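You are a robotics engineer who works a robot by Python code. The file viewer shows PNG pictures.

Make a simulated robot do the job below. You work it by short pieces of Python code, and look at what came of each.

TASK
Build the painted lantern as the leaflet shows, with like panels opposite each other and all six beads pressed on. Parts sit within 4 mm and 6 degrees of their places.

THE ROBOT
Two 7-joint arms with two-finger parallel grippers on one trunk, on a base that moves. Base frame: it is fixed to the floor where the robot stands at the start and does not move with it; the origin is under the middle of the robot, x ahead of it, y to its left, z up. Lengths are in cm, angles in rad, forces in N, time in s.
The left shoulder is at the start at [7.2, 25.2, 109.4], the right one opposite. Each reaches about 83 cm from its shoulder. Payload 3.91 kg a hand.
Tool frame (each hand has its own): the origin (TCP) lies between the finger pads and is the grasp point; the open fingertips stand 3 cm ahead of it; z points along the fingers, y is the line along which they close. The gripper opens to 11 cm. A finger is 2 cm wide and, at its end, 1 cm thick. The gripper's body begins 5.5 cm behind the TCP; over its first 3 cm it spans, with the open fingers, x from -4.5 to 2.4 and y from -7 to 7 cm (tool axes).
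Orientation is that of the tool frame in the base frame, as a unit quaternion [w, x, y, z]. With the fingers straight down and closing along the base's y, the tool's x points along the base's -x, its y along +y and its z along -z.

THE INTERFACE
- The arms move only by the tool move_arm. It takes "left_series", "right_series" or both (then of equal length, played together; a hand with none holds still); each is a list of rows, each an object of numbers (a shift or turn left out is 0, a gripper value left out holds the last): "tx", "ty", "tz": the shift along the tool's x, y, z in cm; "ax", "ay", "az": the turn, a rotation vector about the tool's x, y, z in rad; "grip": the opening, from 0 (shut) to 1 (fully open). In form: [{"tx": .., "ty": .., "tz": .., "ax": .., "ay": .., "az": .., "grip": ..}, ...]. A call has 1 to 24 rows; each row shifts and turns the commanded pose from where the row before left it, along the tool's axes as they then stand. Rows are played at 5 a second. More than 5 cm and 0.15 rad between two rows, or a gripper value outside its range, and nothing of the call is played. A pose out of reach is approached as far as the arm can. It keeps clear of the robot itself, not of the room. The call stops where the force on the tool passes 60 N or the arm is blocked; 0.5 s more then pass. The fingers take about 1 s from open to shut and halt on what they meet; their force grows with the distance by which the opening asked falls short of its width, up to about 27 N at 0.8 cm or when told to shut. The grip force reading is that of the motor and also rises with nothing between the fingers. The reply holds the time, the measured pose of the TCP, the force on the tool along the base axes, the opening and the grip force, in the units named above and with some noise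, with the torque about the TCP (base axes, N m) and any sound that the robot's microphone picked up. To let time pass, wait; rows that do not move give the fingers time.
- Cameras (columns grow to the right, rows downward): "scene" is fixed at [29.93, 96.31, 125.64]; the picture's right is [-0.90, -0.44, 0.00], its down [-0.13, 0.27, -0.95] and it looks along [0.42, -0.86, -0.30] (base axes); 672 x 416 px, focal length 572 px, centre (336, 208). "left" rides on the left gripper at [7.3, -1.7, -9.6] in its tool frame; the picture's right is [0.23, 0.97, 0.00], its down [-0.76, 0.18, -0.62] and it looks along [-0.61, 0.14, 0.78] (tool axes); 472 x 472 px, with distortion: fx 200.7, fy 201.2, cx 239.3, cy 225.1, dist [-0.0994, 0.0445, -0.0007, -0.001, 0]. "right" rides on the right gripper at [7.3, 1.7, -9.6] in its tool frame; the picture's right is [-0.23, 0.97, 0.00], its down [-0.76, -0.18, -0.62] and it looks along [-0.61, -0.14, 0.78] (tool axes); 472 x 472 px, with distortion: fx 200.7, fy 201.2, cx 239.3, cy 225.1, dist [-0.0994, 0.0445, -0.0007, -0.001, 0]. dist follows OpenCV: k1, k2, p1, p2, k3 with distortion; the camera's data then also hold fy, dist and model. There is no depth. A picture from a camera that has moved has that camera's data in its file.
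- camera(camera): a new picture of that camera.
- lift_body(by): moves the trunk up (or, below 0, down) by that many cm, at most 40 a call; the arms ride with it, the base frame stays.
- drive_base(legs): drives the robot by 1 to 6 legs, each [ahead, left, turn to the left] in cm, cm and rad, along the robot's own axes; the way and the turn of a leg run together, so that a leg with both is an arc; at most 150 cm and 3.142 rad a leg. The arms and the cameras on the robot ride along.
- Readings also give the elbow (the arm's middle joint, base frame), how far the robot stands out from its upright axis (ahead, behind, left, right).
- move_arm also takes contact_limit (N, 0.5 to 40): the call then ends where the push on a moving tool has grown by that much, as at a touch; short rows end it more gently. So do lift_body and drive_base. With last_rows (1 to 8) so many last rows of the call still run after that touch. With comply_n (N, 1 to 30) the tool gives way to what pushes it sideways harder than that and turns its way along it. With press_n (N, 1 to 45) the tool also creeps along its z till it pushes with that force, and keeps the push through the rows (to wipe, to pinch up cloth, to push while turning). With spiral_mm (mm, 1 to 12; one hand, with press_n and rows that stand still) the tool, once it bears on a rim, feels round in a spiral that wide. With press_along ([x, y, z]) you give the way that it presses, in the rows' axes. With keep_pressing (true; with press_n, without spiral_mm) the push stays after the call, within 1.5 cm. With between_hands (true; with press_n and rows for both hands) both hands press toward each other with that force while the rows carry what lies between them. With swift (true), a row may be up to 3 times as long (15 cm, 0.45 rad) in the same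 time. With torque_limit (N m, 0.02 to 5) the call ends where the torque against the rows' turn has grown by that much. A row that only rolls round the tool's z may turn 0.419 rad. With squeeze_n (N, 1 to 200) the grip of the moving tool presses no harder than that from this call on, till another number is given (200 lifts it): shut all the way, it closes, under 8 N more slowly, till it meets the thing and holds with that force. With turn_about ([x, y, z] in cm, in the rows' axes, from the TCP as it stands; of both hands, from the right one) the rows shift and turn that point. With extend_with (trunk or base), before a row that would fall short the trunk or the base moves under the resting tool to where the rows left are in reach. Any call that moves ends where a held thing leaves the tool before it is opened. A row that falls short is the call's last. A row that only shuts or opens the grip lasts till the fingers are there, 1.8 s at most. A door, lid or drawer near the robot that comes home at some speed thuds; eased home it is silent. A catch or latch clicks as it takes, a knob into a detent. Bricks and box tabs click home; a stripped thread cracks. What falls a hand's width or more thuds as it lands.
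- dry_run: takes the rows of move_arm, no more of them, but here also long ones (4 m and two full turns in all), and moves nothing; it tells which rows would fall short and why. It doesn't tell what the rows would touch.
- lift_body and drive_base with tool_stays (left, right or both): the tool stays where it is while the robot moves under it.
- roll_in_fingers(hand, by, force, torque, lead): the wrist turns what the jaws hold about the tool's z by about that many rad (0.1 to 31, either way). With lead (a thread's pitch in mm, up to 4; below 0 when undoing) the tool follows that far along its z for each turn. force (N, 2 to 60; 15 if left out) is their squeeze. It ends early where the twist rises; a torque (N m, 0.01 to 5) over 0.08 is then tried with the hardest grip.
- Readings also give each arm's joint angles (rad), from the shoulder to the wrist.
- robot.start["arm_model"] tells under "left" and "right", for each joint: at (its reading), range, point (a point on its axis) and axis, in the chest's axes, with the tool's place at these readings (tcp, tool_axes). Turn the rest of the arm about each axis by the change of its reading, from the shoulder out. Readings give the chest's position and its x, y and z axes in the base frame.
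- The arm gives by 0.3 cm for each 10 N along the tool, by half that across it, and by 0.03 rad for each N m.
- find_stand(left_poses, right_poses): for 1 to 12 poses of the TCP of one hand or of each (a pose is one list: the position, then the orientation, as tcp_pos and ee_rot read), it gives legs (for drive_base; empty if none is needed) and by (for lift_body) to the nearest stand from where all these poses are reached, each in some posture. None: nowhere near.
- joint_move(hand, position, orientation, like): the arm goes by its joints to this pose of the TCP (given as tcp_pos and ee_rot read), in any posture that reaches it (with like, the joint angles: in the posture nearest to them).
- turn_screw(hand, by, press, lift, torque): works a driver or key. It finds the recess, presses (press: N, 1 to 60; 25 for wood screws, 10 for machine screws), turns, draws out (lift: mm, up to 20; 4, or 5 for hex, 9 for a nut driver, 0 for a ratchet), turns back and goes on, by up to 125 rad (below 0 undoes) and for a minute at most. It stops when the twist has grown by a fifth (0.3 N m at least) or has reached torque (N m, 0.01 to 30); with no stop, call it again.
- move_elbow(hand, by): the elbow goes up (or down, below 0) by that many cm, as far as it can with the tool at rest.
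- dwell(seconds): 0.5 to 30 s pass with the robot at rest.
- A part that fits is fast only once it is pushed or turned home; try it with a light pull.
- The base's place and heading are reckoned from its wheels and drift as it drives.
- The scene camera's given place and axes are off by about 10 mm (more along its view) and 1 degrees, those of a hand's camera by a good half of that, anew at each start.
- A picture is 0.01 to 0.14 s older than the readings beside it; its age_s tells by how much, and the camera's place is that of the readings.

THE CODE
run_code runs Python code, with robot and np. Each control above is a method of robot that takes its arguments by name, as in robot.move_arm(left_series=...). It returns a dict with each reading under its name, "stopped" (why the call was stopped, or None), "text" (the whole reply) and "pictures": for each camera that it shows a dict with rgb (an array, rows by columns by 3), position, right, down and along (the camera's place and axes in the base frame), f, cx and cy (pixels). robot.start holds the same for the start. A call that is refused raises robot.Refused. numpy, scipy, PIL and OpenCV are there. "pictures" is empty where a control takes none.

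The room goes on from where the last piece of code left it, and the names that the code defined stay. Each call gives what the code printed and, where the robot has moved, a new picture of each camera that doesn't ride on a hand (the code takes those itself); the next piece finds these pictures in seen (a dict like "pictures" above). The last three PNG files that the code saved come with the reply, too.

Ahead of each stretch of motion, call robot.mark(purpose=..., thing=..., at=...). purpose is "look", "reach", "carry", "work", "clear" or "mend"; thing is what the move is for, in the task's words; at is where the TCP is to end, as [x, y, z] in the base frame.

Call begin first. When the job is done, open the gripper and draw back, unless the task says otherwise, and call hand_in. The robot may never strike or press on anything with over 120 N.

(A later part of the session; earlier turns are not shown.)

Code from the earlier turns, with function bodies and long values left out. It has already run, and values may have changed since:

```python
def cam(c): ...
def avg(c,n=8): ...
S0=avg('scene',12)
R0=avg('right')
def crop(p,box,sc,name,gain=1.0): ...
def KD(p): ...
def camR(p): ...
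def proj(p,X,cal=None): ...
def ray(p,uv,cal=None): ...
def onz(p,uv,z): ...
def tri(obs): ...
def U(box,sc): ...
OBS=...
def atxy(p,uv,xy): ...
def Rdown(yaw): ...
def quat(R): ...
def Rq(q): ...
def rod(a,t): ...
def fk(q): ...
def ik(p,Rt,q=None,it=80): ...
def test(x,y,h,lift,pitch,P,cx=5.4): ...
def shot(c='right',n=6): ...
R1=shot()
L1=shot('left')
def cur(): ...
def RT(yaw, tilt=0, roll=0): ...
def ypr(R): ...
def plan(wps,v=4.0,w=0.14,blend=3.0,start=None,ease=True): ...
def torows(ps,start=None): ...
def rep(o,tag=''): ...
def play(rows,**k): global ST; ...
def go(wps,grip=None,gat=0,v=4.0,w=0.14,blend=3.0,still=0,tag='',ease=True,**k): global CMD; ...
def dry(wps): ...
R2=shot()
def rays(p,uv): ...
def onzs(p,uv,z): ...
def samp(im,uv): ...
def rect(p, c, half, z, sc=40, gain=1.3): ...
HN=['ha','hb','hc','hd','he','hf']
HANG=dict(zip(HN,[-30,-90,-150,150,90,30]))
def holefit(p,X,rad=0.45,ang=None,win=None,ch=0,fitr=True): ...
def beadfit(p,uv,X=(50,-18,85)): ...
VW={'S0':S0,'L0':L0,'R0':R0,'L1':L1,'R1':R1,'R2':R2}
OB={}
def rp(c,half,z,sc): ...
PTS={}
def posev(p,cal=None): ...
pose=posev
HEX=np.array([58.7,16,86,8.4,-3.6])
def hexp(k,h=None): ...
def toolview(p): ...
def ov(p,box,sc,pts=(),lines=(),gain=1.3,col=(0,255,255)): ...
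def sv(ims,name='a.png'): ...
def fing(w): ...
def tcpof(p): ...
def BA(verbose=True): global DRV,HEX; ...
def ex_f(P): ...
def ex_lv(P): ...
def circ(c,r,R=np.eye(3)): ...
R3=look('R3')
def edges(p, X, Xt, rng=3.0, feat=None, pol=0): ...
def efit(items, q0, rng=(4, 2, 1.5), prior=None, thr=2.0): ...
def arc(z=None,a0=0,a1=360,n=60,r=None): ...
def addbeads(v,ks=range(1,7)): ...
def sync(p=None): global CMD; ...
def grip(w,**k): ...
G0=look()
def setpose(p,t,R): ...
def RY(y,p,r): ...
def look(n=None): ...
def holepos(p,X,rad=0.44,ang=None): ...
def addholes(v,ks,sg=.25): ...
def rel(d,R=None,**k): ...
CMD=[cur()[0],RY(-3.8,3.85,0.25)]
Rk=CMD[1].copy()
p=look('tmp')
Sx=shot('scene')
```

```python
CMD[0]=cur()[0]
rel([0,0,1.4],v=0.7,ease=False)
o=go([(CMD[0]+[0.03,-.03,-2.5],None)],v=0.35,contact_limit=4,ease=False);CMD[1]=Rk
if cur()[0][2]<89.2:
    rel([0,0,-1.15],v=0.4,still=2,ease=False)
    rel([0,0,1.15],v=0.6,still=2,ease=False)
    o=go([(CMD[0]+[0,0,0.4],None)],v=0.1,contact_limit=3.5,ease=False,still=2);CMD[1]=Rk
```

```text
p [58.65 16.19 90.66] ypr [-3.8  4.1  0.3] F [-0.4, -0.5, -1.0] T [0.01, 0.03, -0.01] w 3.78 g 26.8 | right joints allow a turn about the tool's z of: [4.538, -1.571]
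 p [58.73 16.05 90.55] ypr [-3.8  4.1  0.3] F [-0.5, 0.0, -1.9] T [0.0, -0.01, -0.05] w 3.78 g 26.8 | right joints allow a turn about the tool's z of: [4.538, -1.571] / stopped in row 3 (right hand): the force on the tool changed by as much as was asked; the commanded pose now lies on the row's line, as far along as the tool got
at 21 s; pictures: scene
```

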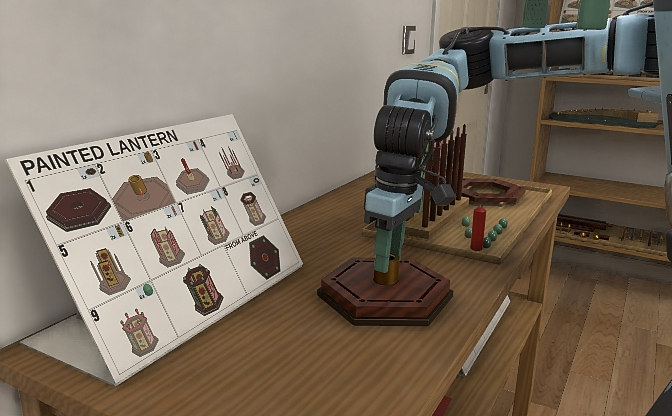

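```python
o=go([(CMD[0]+[0.0,-.12,0],None),(CMD[0]+[0.0,-.12,-2.5],None)],v=0.35,contact_limit=8,ease=False);CMD[1]=Rk
if cur()[0][2]<89.2:
    rel([0,0,-1.15],v=0.4,still=2,ease=False)
    rel([0,0,1.15],v=0.6,still=2,ease=False)
    o=go([(CMD[0]+[0,0,0.4],None)],v=0.1,contact_limit=3.5,ease=False,still=2);CMD[1]=Rk
```

```text
p [58.69 16.02 88.77] ypr [-3.8  4.1  0.3] F [0.7, 0.0, -1.4] T [-0.04, 0.0, -0.03] w 3.78 g 27.1 | right joints allow a turn about the tool's z of: [4.538, -1.571] / stopped in row 8 (right hand): the force on the tool changed by as much as was asked; the commanded pose now lies on the row's line, as far along as the tool got
 p [58.68 16.02 88.74] ypr [-3.9  4.5  0.1] F [-0.6, -2.4, 25.6] T [-0.09, -0.02, 0.0] w 3.77 g 27.1 | right joints allow a turn about the tool's z of: [4.538, -1.571]
 p [58.69 16.02 88.86] ypr [-3.9  4.1  0.1] F [1.4, 1.7, -0.8] T [0.12, -0.05, 0.02] w 3.75 g 27.6 | right joints allow a turn about the tool's z of: [4.538, -1.571]
 p [58.61 16.02 89.3 ] ypr [-3.9  3.9  0.3] F [0.4, 0.6, -0.3] T [-0.03, -0.01, -0.01] w 3.75 g 27.5 | right joints allow a turn about the tool's z of: [4.538, -1.571]
at 27 s; pictures: scene
```

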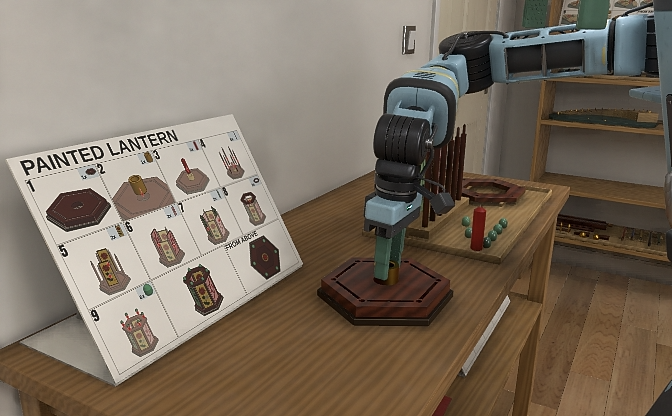

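```python
o=go([(CMD[0]+[0.05,0,-0.9],None)],v=0.3,contact_limit=5,ease=False);CMD[1]=Rk
robot.mark(purpose='clear',thing='candle cup',at=[58.7,16,95])
grip(4.8)
robot.mark(purpose='reach',thing='candle',at=[50.05,-10.5,90.5])
go([([58.7,16,96],None),([50.05,-10.5,100],RY(-3.9,0,0)),([50.05,-10.5,96],None)])
R6=look('R6');addbeads('R6',[2,3,4,6])
S6=shot('scene')
print('candle',efit([(R6,arc(None,-100,100,50,1.2),None,0)],[50.05,-10.5,90.45],prior=[1,1,.02]))
sv(ov(R6,(0,0,472,310),3.6,pts=[PTS[k] for k in PTS if k[0] in 'bw' or k in('tc','rc','rc2','g1','g2')],lines=[circ([50.05,-10.5,90.45],1.2)]))
```

```text
p [58.76 16.01 88.82] ypr [-3.9  3.9  0.3] F [-0.4, -0.3, -0.6] T [0.01, -0.03, 0.0] w 3.75 g 26.7 | right joints allow a turn about the tool's z of: [4.538, -1.571] / stopped in row 4 (right hand): the force on the tool changed by as much as was asked; the commanded pose now lies on the row's line, as far along as the tool got
grip p [58.76 16.02 88.82] ypr [-3.9  3.9  0.3] F [-0.1, 0.0, 0.0] T [0.04, -0.01, -0.01] w 4.79 g 0.0 | right joints allow a turn about the tool's z of: [4.538, -1.571]
 p [ 49.99 -10.42  95.69] ypr [-3.7  0.1 -0.1] F [0.4, 0.0, -0.4] T [0.02, -0.03, -0.02] w 4.79 g 0.0 | right joints allow a turn about the tool's z of: [4.538, -1.222]
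candle (array([ 49.997, -10.506,  90.449]), 0.13, 53)
at 31 s; pictures: scene, a.png
```

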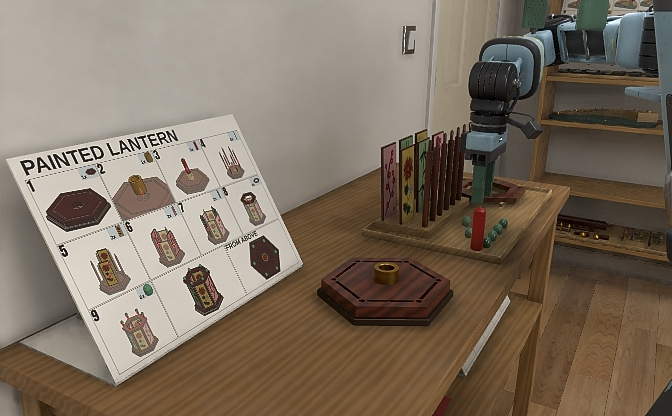

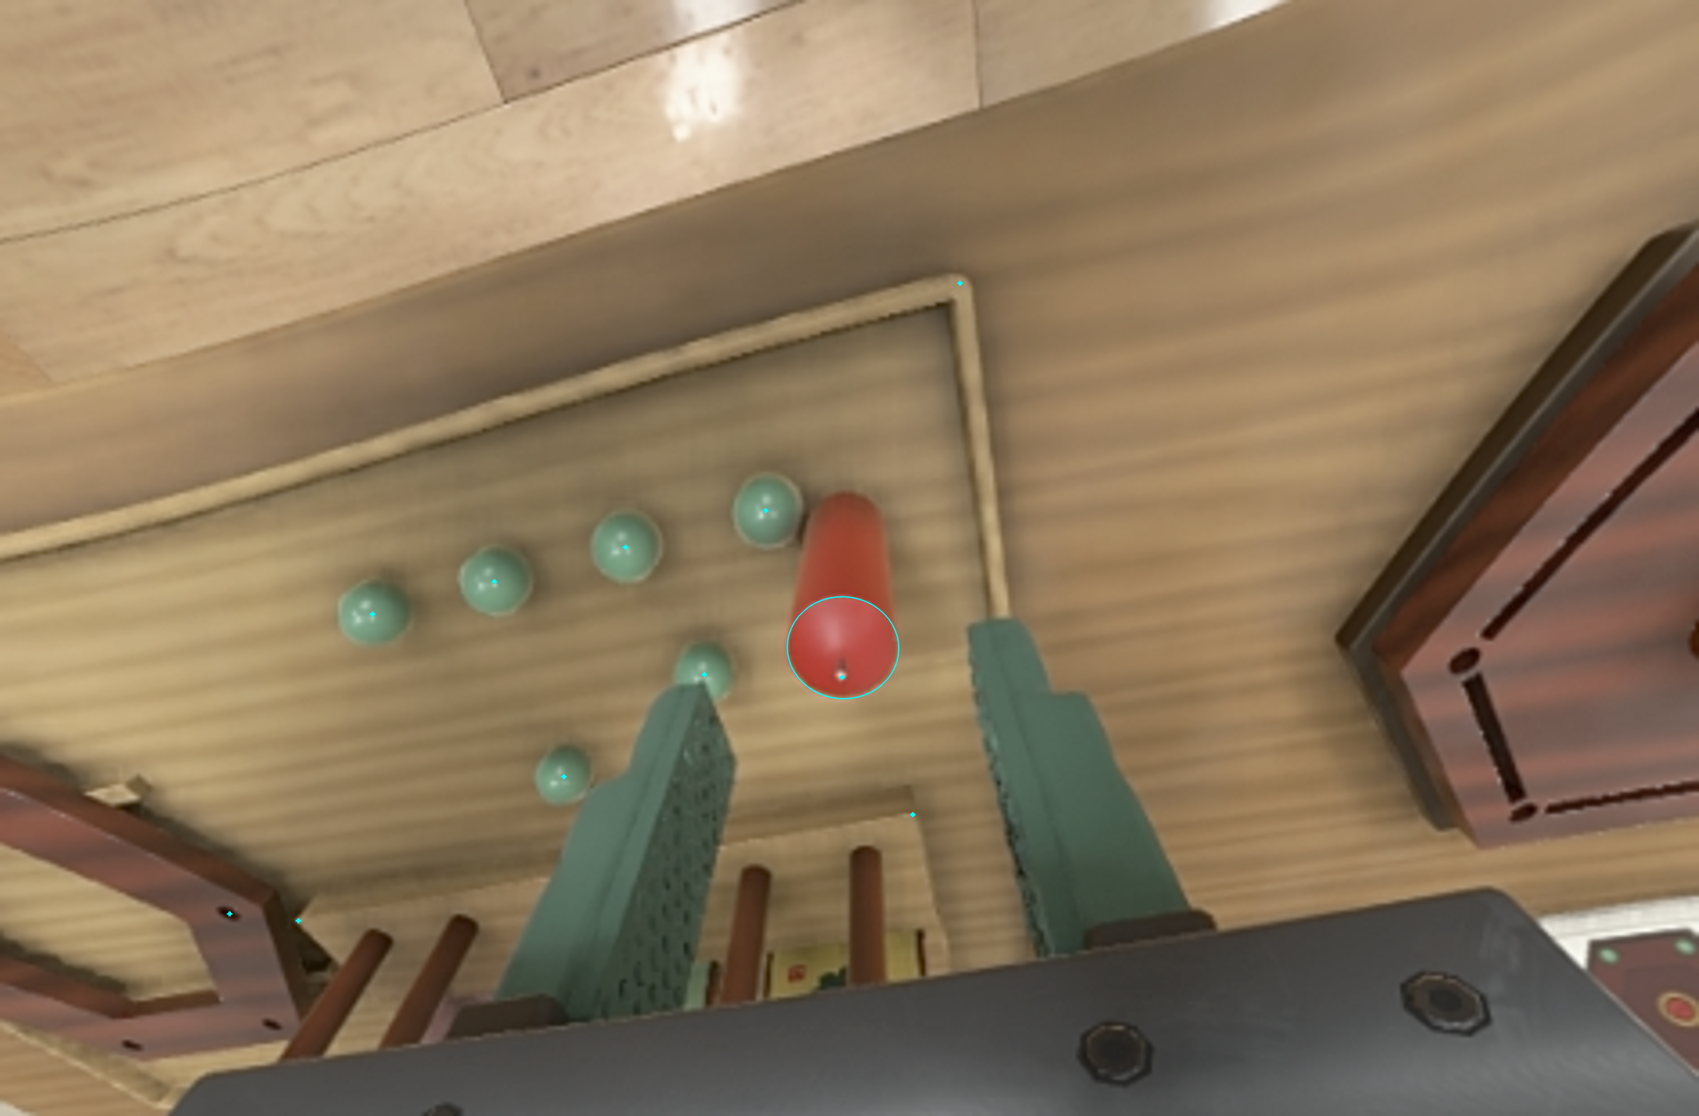

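```python
def here(): CMD[0]=cur()[0]
here();go([([50.02,-10.5,90.3],None)],v=2.5)
o=grip(0,squeeze_n=18);G1=look()
if 2.0<o['right_gripper_width']<2.6:
    robot.mark(purpose='carry',thing='candle',at=[59,16,92])
    here();go([(CMD[0]+[0,0,8],None),([59.0,15.98,99],None),([59.0,15.98,96.6],None)])
    R7=look('R7');addholes('R7',['hb','hc','hd','he'])
    dz=R7['tcp'][2]-G1['tcp'][2]
    print('G1 top',efit([(G1,arc(None,-100,100,50,1.2),None,0)],[50.02,-10.5,90.45],prior=[1,1,.02]),'foot',efit([(G1,arc(None,100,235,50,1.2),None,0)],[50.02,-10.5,82.55],prior=[1,1,.02]))
    t=R7['tcp']
    print('R7 top',efit([(R7,arc(None,-100,100,50,1.2),None,0)],[t[0],t[1],90.45+dz],prior=[1,1,.02]),'foot',efit([(R7,arc(None,100,235,50,1.2),None,0)],[t[0],t[1],82.55+dz],prior=[1,1,.02]))
    print('cup',efit([(R7,arc(87.08,90,250,50),None,0)],[59,16,1.3]))
    sv([ov(G1,(140,90,340,290),4),ov(R7,(140,90,340,290),4,pts=[hexp(k) for k in HN],lines=[circ([59,16,87.08],2.0)])])
```

```text
p [ 50.18 -10.73  90.4 ] ypr [-3.7  0.1 -0.1] F [0.5, 0.4, -0.1] T [0.02, 0.02, -0.01] w 4.79 g 0.1 | right joints allow a turn about the tool's z of: [4.538, -1.396]
grip p [ 50.17 -10.73  90.41] ypr [-3.7  0.1 -0.1] F [0.2, -0.7, -0.3] T [0.03, 0.02, 0.02] w 2.33 g 13.1 | right joints allow a turn about the tool's z of: [4.538, -1.396]
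 p [59.08 16.03 96.81] ypr [-3.7  0.1 -0.2] F [0.5, -0.4, -0.3] T [0.01, 0.03, -0.02] w 2.31 g 15.9 | right joints allow a turn about the tool's z of: [4.538, -1.396]
R7 hb [-0.104 -0.077] [0.458 0.377] 6.5
R7 hc [-0.086 -0.076] [0.466 0.369] 7.7
R7 hd [-0.08  -0.085] [0.448 0.408] 8.7
R7 he [-0.099 -0.086] [0.458 0.343] 6.3
G1 top (array([ 50.01 , -10.709,  90.449]), 0.2, 48) foot (array([ 50.037, -10.777,  82.55 ]), 0.17, 51)
R7 top (array([58.879, 16.047, 96.849]), 0.3, 47) foot (array([58.953, 16.033, 88.95 ]), 0.09, 52)
cup (array([58.868, 15.892,  1.292]), 0.07, 50)
at 36 s; pictures: scene, a.png
```

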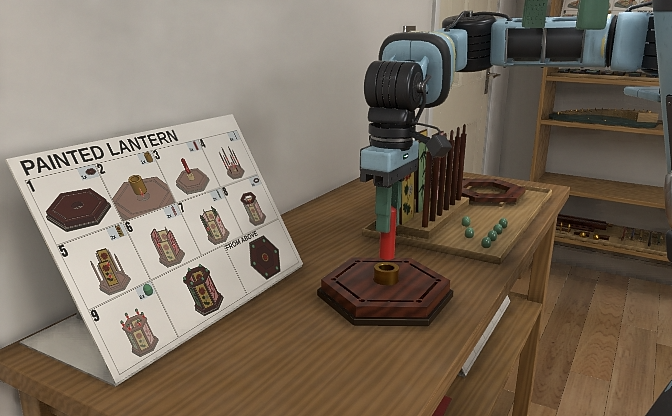

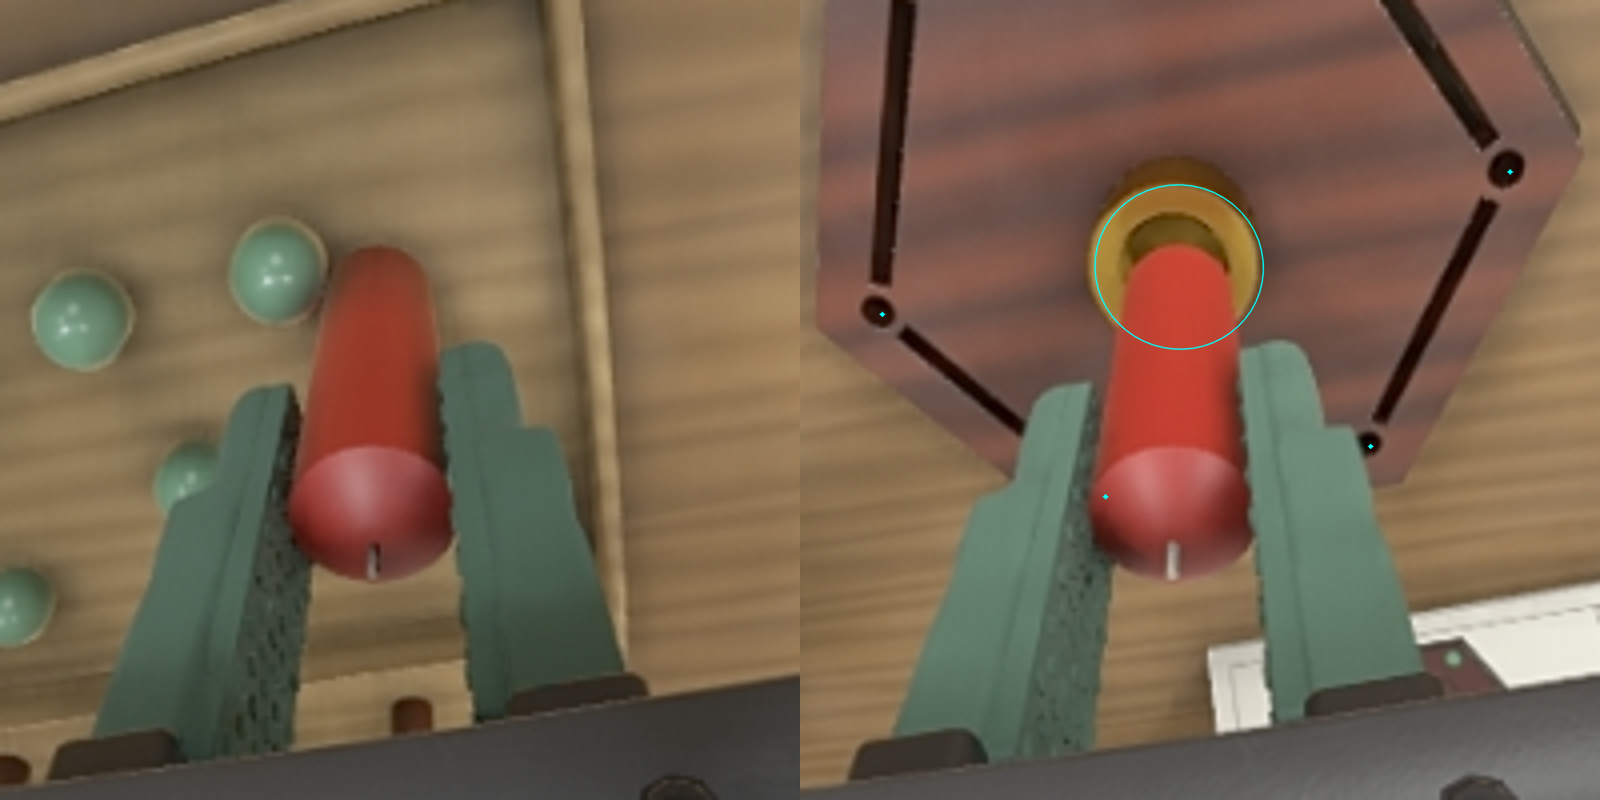

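```python
tgt=cur()[0]+[-.06,-.13,0];Rk=CMD[1].copy()
here();go([([tgt[0],tgt[1],95.4],None)],v=0.8)
here();o=go([([tgt[0],tgt[1],95.1],None),([tgt[0],tgt[1],91.0],None)],v=0.4,contact_limit=12,ease=False);CMD[1]=Rk
p=look();sv(ov(p,(140,90,340,290),4,pts=[hexp(k) for k in HN]))
print('cup floor',efit([(G0,lambda q,e:arc(None,-50,50)([54.92,-13.87,1.25,q[0]],e),None,0)],[83.5],(6,3,1.5)))
```

```text
p [58.94 15.94 95.45] ypr [-3.7  0.1 -0.1] F [-0.8, -0.4, 0.2] T [0.01, 0.02, -0.01] w 2.31 g 16.0 | right joints allow a turn about the tool's z of: [4.538, -1.396]
 p [59.02 15.86 95.07] ypr [-3.7  0.1 -0.1] F [-0.2, -1.0, 0.1] T [0.0, -0.01, -0.02] w 2.32 g 16.1 | right joints allow a turn about the tool's z of: [4.538, -1.396] / stopped in row 5 (right hand): the force on the tool changed by as much as was asked; the commanded pose now lies on the row's line, as far along as the tool got
cup floor (array([82.666]), 0.69, 34)
at 39 s; pictures: scene, a.png
```

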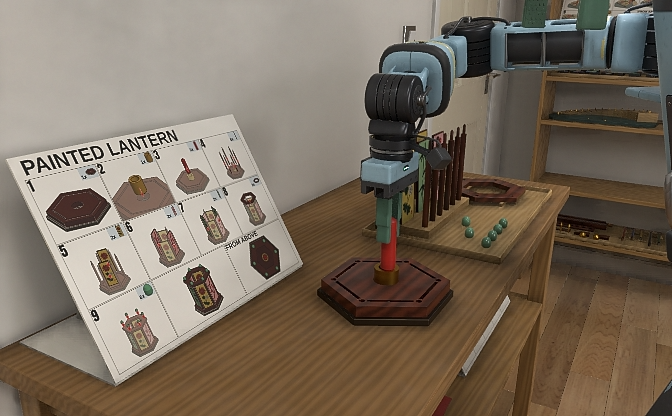

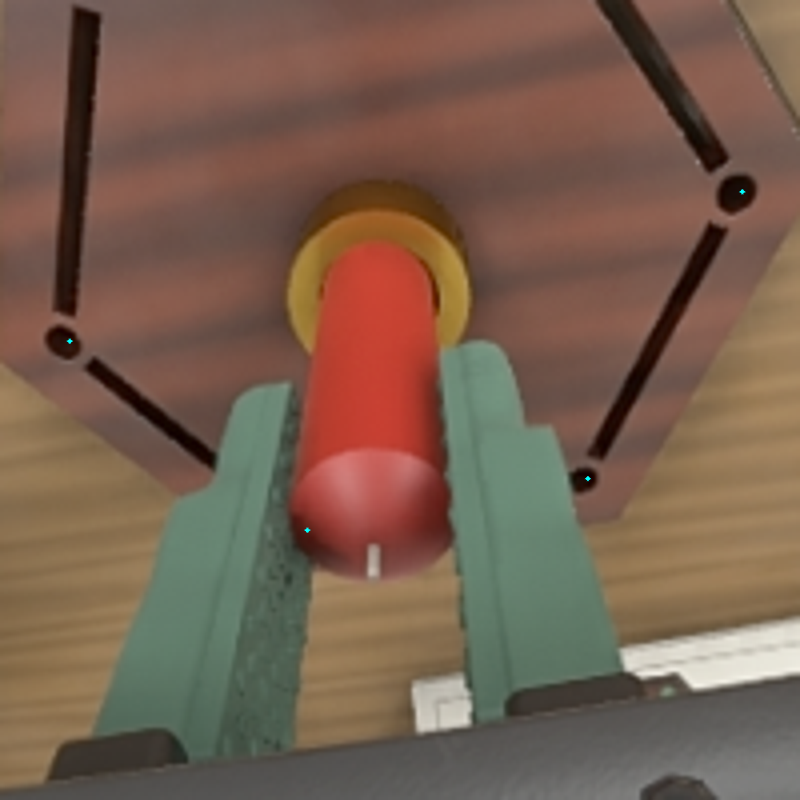

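```python
Sx=shot('scene',10)
def sil(p,r,z0,z1,side,zb,zt,n=40):
    # silhouette of a near-vertical cylinder; q=(xb,yb,xt,yt) at heights zb,zt
    C=pose(p)[0]
    def f(q,e):
        A=np.array([q[0],q[1],zb]);B=np.array([q[2],q[3],zt]);a=(B-A)/np.linalg.norm(B-A)
        v=(C-A)-a*((C-A)@a);d=np.linalg.norm(v);v/=d;w=np.cross(a,v)
        off=r*(v*r/d+side*w*np.sqrt(1-(r/d)**2));z=np.linspace(z0,z1,n)+e
        return A+off+((z-zb)/(zt-zb))[:,None]*(B-A)
    return (p,f,None,0)
print('candle',efit([sil(Sx,1.2,87.4,90.4,s_,87.2,95) for s_ in(1,-1)]+[sil(p,1.2,87.4,93,s_,87.2,95) for s_ in(1,-1)]+[(p,lambda q,e:arc(95.1,-80,80,30,1.2)(q[2:],e),None,0)],[58.9,15.9,58.9,15.9],(2,1.5)))
print('cup',efit([sil(Sx,2.0,85.1,86.8,s_,85,87) for s_ in(1,-1)]+[(p,lambda q,e:arc(87.15,70,270,50,2.0)(q[2:],e),None,0),(p,lambda q,e:arc(85,130,220,10,2.0)(q[:2],e),None,0)],[58.9,15.9,58.9,15.9],(2,1.5)))
def scx(S,r,z0,z1,xy):
    it=[sil(S,r,z0,z1,s_,z0,z1) for s_ in(1,-1)]
    return efit([(S,(lambda f:lambda q,e:f([q[0],xy[1],q[0],xy[1]],e))(i[1]),None,0) for i in it],[xy[0]],(2,1.5))
print(scx(Sx,1.2,87.4,89,(58.9,15.87)),scx(Sx,2.0,85.1,86.8,(58.9,15.87)))
print('foot',efit([(p,arc(87.2,100,235,50,1.2),None,0)],[58.9,15.9]),'rim',efit([(p,arc(87.2,70,270,50),None,0)],[58.9,15.9,2.0]))
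sv([ov(p,(205,130,265,190),14),ov(Sx,(362,240,412,295),15)])
```

```text
candle (array([58.887, 15.819, 58.873, 15.864]), 0.22, 178)
cup (array([59.044, 16.121, 58.986, 15.822]), 0.21, 133)
(array([58.845]), 0.18, 80) (array([59.079]), 0.24, 74)
foot (array([58.823, 15.821]), 0.2, 50) rim (array([58.951, 15.829,  1.986]), 0.06, 50)
at 39 s; pictures: a.png
```

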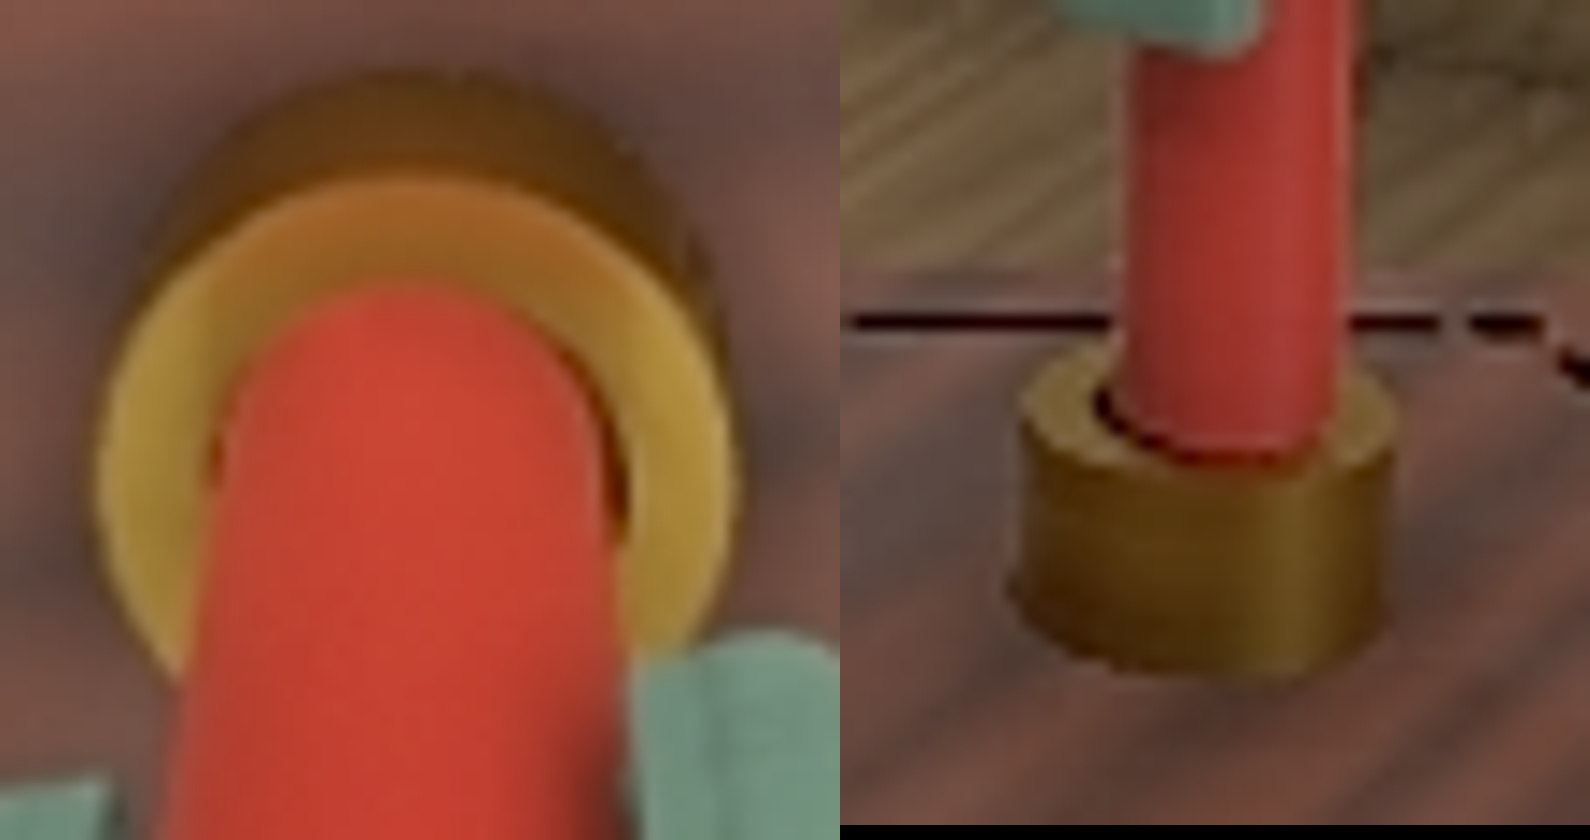

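```python
here();o=go([(CMD[0]+[.16,.02,0.05],None),(CMD[0]+[.16,.02,-4.0],None)],v=0.4,contact_limit=9,ease=False,blend=0.01);CMD[1]=Rk
p=look();sv(ov(p,(140,90,340,290),4,pts=[hexp(k) for k in HN]))
u=U((140,90),4);C,v=ray(G0,u(384,455));print('floor edge',C+v*(54.92+1.28-C[0])/v[0])
```

```text
p [59.22 15.96 93.09] ypr [-3.7  0.1 -0.1] F [-0.6, -0.7, 0.2] T [0.01, -0.03, 0.0] w 2.32 g 16.2 | right joints allow a turn about the tool's z of: [4.538, -1.396] / stopped in row 9 (right hand): the force on the tool changed by as much as was asked; the commanded pose now lies on the row's line, as far along as the tool got
floor edge [ 56.2   -14.23   84.361]
at 41 s; pictures: scene, a.png
```

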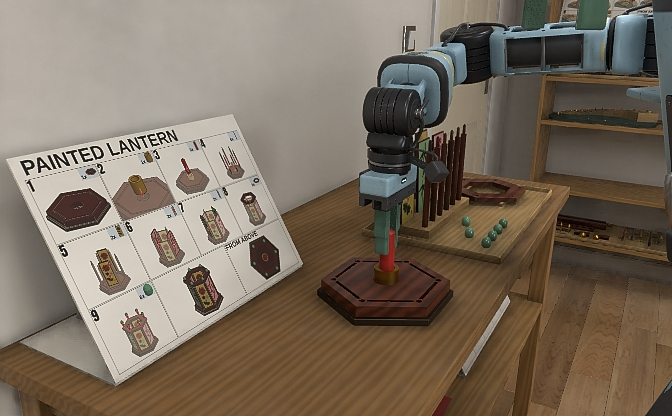

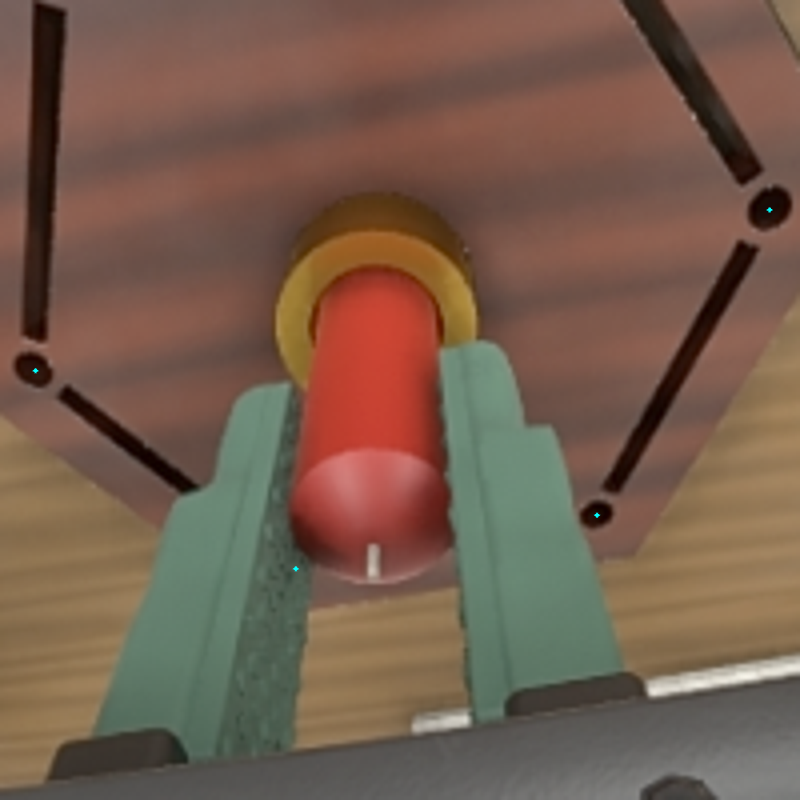

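```python
robot.mark(purpose='work',thing='candle',at=[59.2,15.96,93.1])
o=play([{'tz':.3},{'tz':.3},{'tz':0.},{'tz':-.55}]);rep(o)
robot.mark(purpose='clear',thing='candle',at=[59.2,15.96,104])
grip(3.4)
POST={}
for i in range(6):
    o=OBS['p%d'%(i+1)];X=np.mean([onz(p,uv,84.3) for p,uv in o if p is R0],0)
    vs=[(R1,85,92),(S0,85,89),(R0,85,91)]+([(R2,85,92)] if i!=2 else [])+([(R3,85,89)] if i in(0,1,4,5) else [])+([(R1,93,99.5),(R2,93,99.5)] if i in(0,4,5) else [(R1,93,99.5)])
    it=[sil(p,.6,a,b,s_,84.3,100) for p,a,b in vs for s_ in(1,-1)]
    POST[i]=efit(it,[X[0]+.1,X[1],X[0]+.1,X[1]],(2.5,1.5,1.2))[0];print(i,X,POST[i])
ls=[[[q[0],q[1],84.3],[q[2],q[3],100],[q[2],q[3],102.5]] for q in POST.values()]
sv(ov(R2,(70,150,270,280),8,lines=ls));sv(ov(R1,(0,110,180,220),9,lines=ls),'b.png')
```

```text
p [59.2  16.   93.08] ypr [-3.7  0.2 -0. ] F [-0.6, -2.2, 5.2] T [-0.1, 0.0, -0.02] w 2.32 g 16.0 | right joints allow a turn about the tool's z of: [4.538, -1.396]
grip p [59.21 15.99 93.11] ypr [-3.7  0.1 -0.1] F [-0.2, 0.6, 0.7] T [0.0, 0.03, -0.01] w 3.42 g 0.0 | right joints allow a turn about the tool's z of: [4.538, -1.396]
0 [ 61.28  -13.311  84.3  ] [ 61.566 -13.298  61.504 -13.257]
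1 [ 61.029 -17.715  84.3  ] [ 61.22  -17.69   61.208 -17.586]
2 [ 60.722 -22.011  84.3  ] [ 60.837 -22.103  60.926 -21.707]
3 [ 60.398 -26.432  84.3  ] [ 60.591 -26.459  60.568 -26.357]
4 [ 60.106 -30.787  84.3  ] [ 60.292 -30.814  60.306 -30.789]
5 [ 59.811 -35.23   84.3  ] [ 59.993 -35.207  60.102 -35.304]
at 43 s; pictures: scene, a.png, b.png
```

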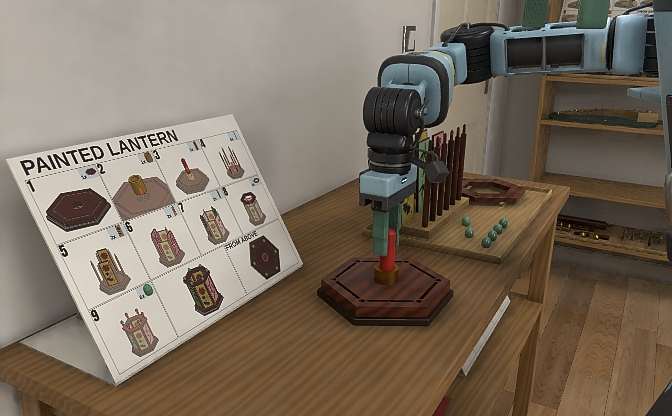

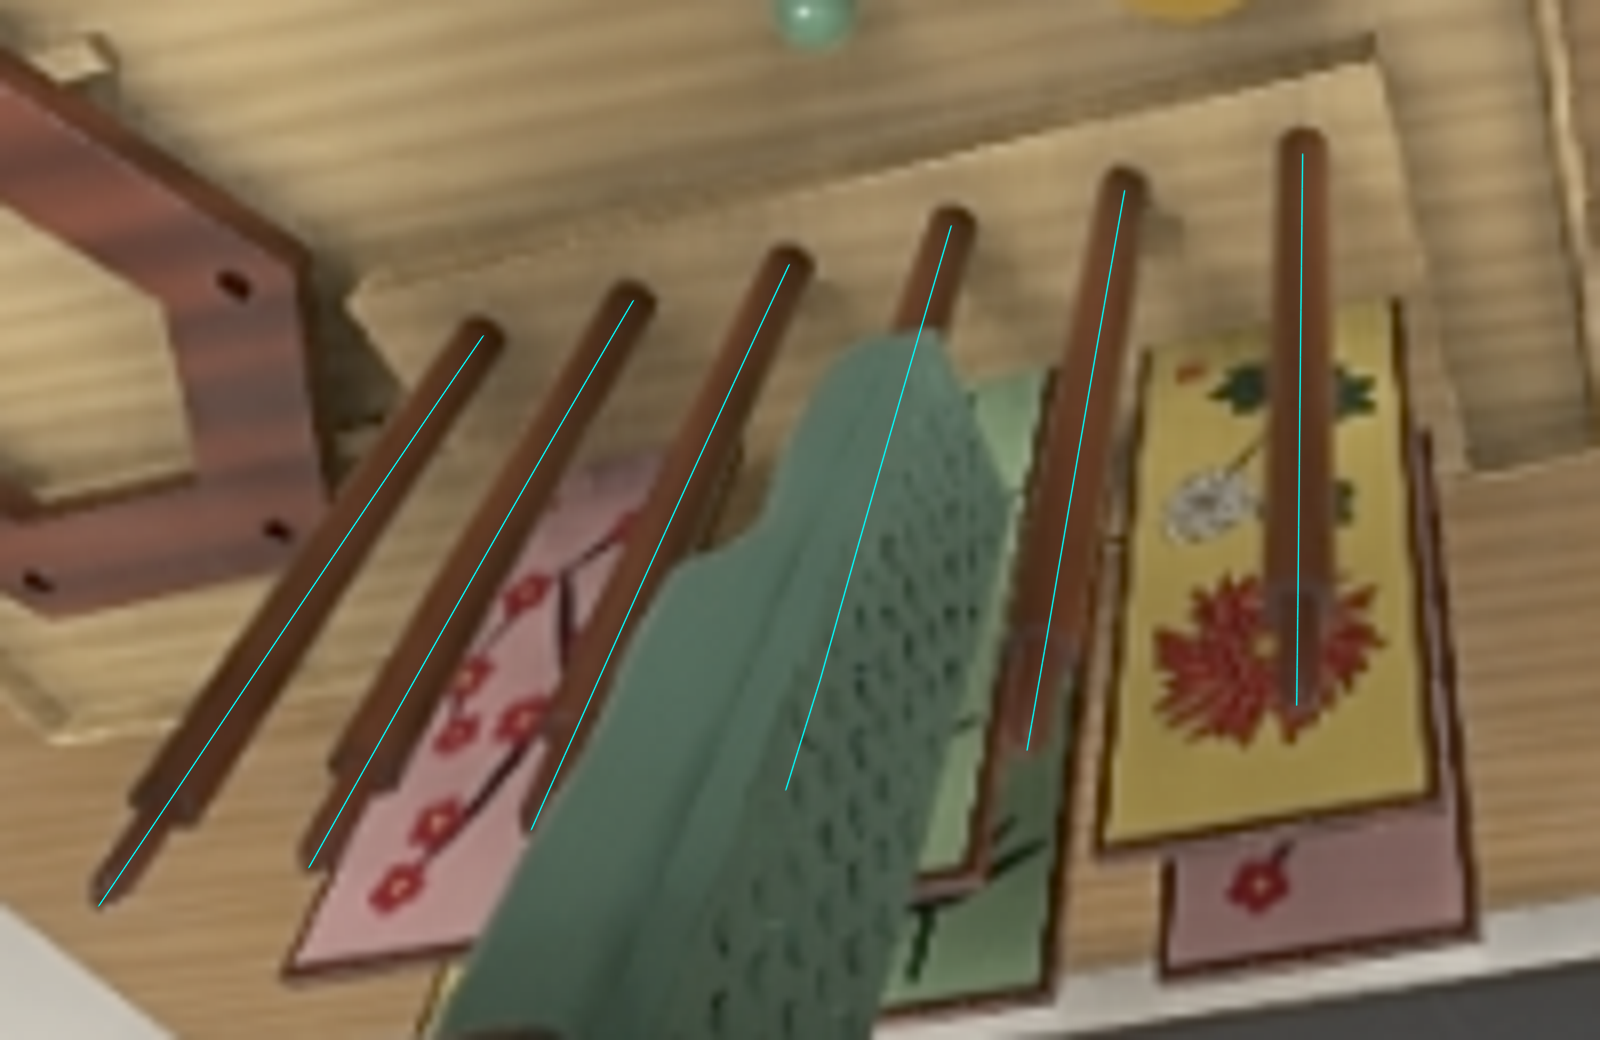

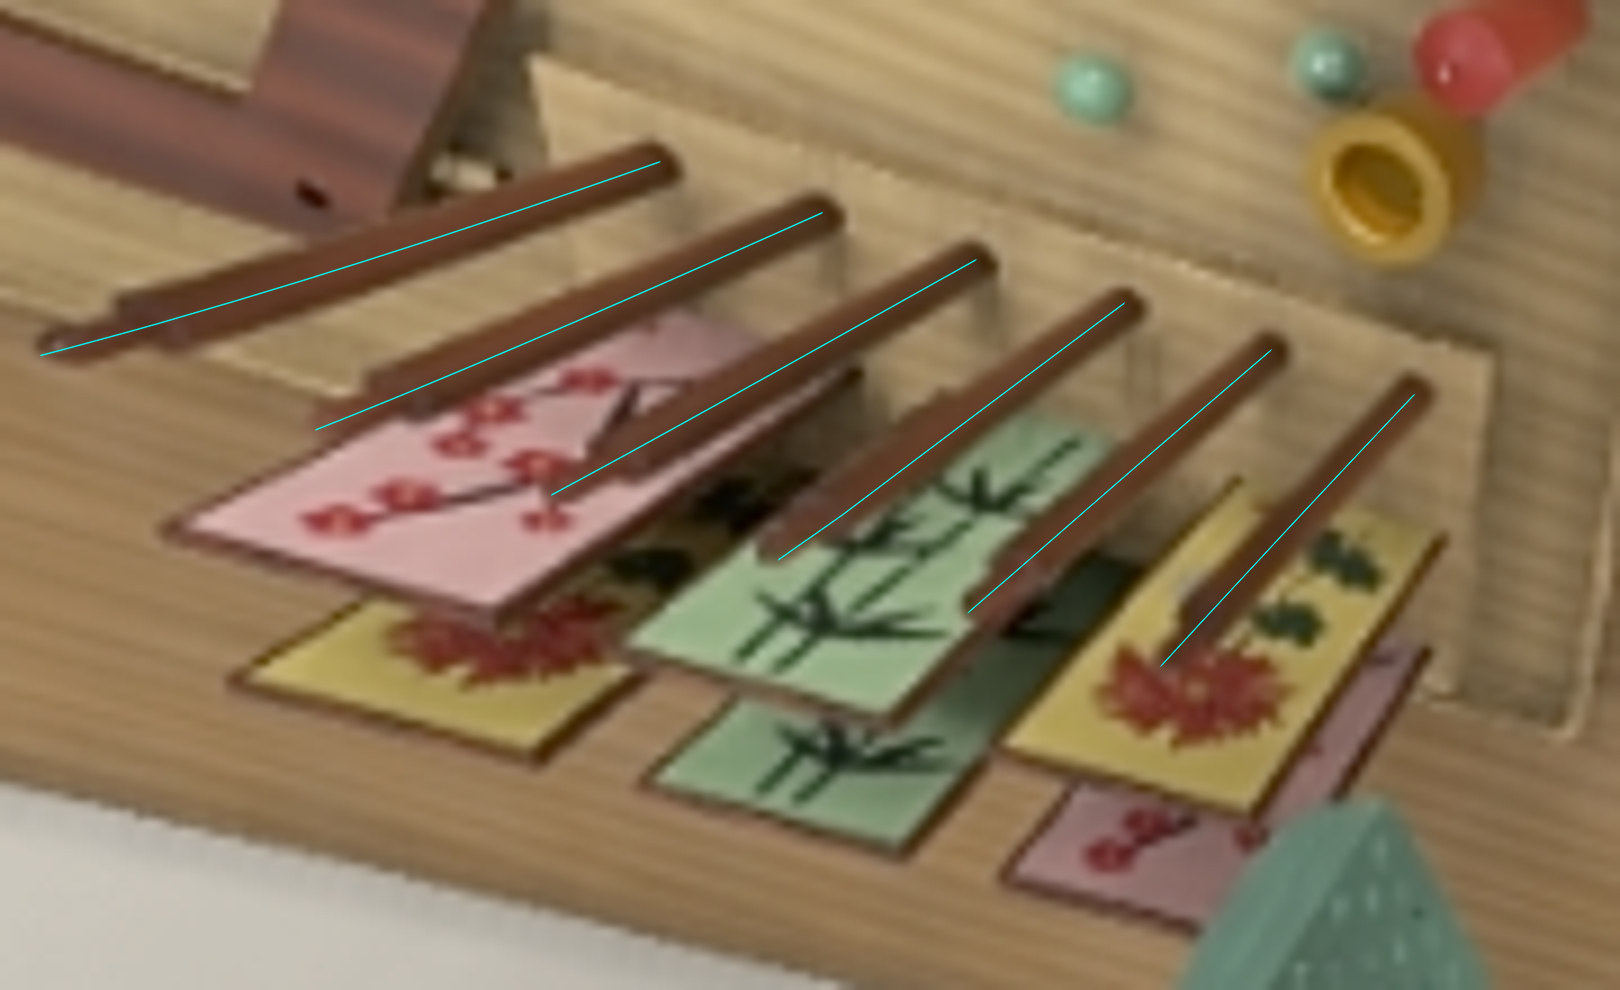

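```python
PXY=[np.array([61.54-0.305*i,-13.29-4.385*i]) for i in range(6)]
def ppick1(i,up=7):
    robot.mark(purpose='reach',thing='post %d'%(i+1),at=[*map(float,PXY[i]),99.5])
    here();p=CMD[0]
    go([([p[0],p[1],108],None),([*PXY[i],108.5],None),([*PXY[i],103.6],None)],grip=2.5,gat=3,blend=2)
here();p=CMD[0]
robot.mark(purpose='reach',thing='post 1',at=[*map(float,PXY[0]),99.5])
go([([p[0],p[1],101],None),([61,-4,108],None),([*PXY[0],108],None),([*PXY[0],104],None)],grip=2.5,gat=3,blend=2)
R8=look('R8');S8=shot('scene',10)
addbeads('R8');
sv(ov(R8,(0,0,472,310),3.6,pts=[PTS[k] for k in PTS if k[0] in 'b' or k in('tc','rc','rc2','g1','g2','g3','g4')]+[hexp(k) for k in HN],lines=[[[*q,84.3],[*q,102.5]] for q in PXY]))
sv(ov(S8,(330,60,520,330),4),'b.png')
```

```text
p [ 61.38 -13.43 103.77] ypr [-3.7 -0.  -0.1] F [-0.1, 0.3, 0.4] T [-0.03, -0.02, -0.02] w 2.49 g 0.1 | right joints allow a turn about the tool's z of: [4.887, -0.873]
at 46 s; pictures: scene, a.png, b.png
```

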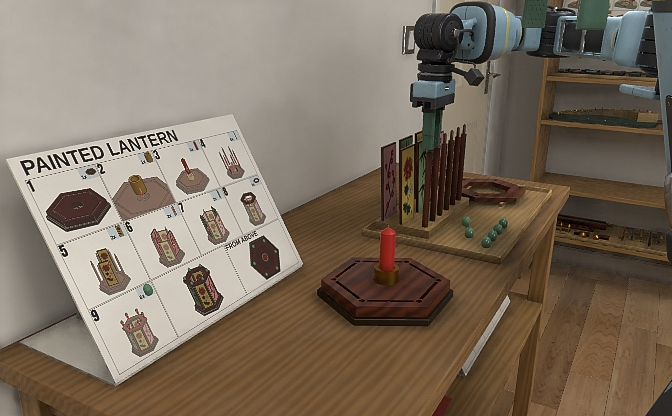

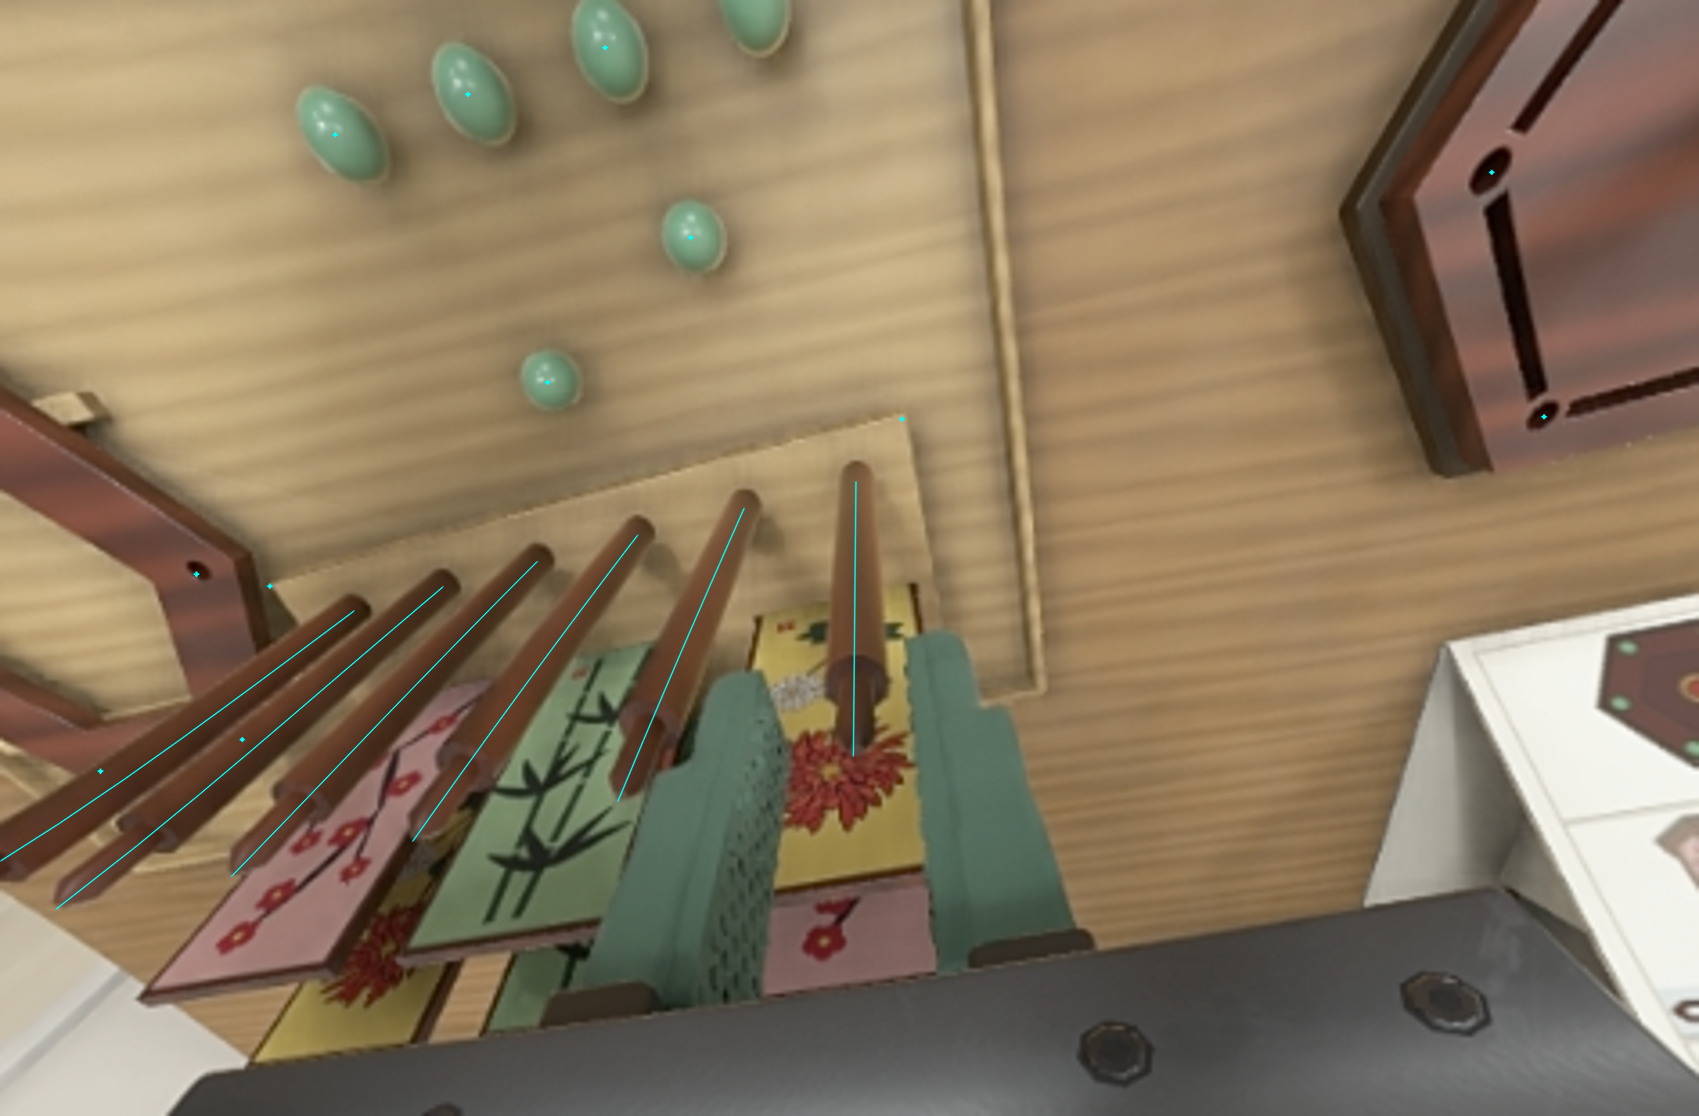

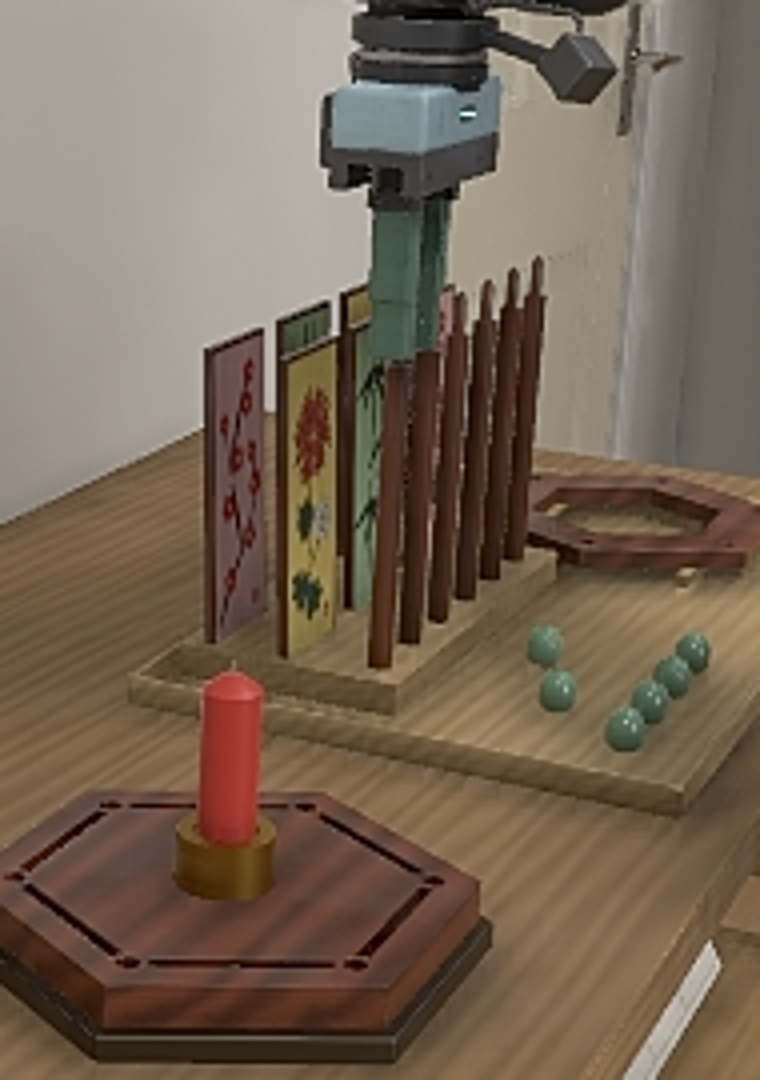

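```python
for k in ('b1','b2','b3','b4'): OB.pop(('R8',k),None)
here();go([([*PXY[0],99.5],None)],v=2.5)
o=grip(0,squeeze_n=200);G2=look()
if 0.85<o['right_gripper_width']<1.4:
    h=hexp('hf');robot.mark(purpose='carry',thing='post 1',at=[h[0],h[1],100.1])
    Rk=CMD[1].copy();here();o=rel([0,0,2.5],v=1.0,contact_limit=15);CMD[1]=Rk
    if not o['stopped']:
        go([(CMD[0]+[0,0,2],None),([62,-6,104.5],None),([h[0],6,104.5],None),([h[0],h[1],104.0],None),([h[0],h[1],103.0],None)],blend=2)
        R9=look('R9');S9=shot('scene',10);t=R9['tcp']
        sv([ov(G2,(180,90,290,290),5),ov(R9,(150,60,320,290),5,pts=[hexp(k) for k in HN]),ov(S9,(310,150,370,300),8)])
```

```text
p [ 61.51 -13.15  99.5 ] ypr [-3.7 -0.  -0.1] F [-1.0, -0.9, -0.2] T [0.0, 0.02, 0.01] w 2.49 g 0.0 | right joints allow a turn about the tool's z of: [4.887, -0.873]
grip p [ 61.51 -13.28  99.58] ypr [-3.7 -0.  -0.1] F [-0.4, -0.5, 0.2] T [-0.04, -0.02, 0.01] w 1.2 g 26.9 | right joints allow a turn about the tool's z of: [4.887, -0.873]
 p [ 61.73 -13.12 102.28] ypr [-3.7 -0.  -0.1] F [0.1, 0.1, 0.4] T [0.03, 0.02, 0.0] w 1.2 g 27.1 | right joints allow a turn about the tool's z of: [4.887, -0.873]
 p [ 66.62  19.93 103.09] ypr [-3.7 -0.  -0.1] F [0.0, 0.0, -0.2] T [0.01, 0.0, -0.04] w 1.2 g 27.5 | right joints allow a turn about the tool's z of: [4.712, -1.222]
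at 52 s; pictures: scene, a.png
```

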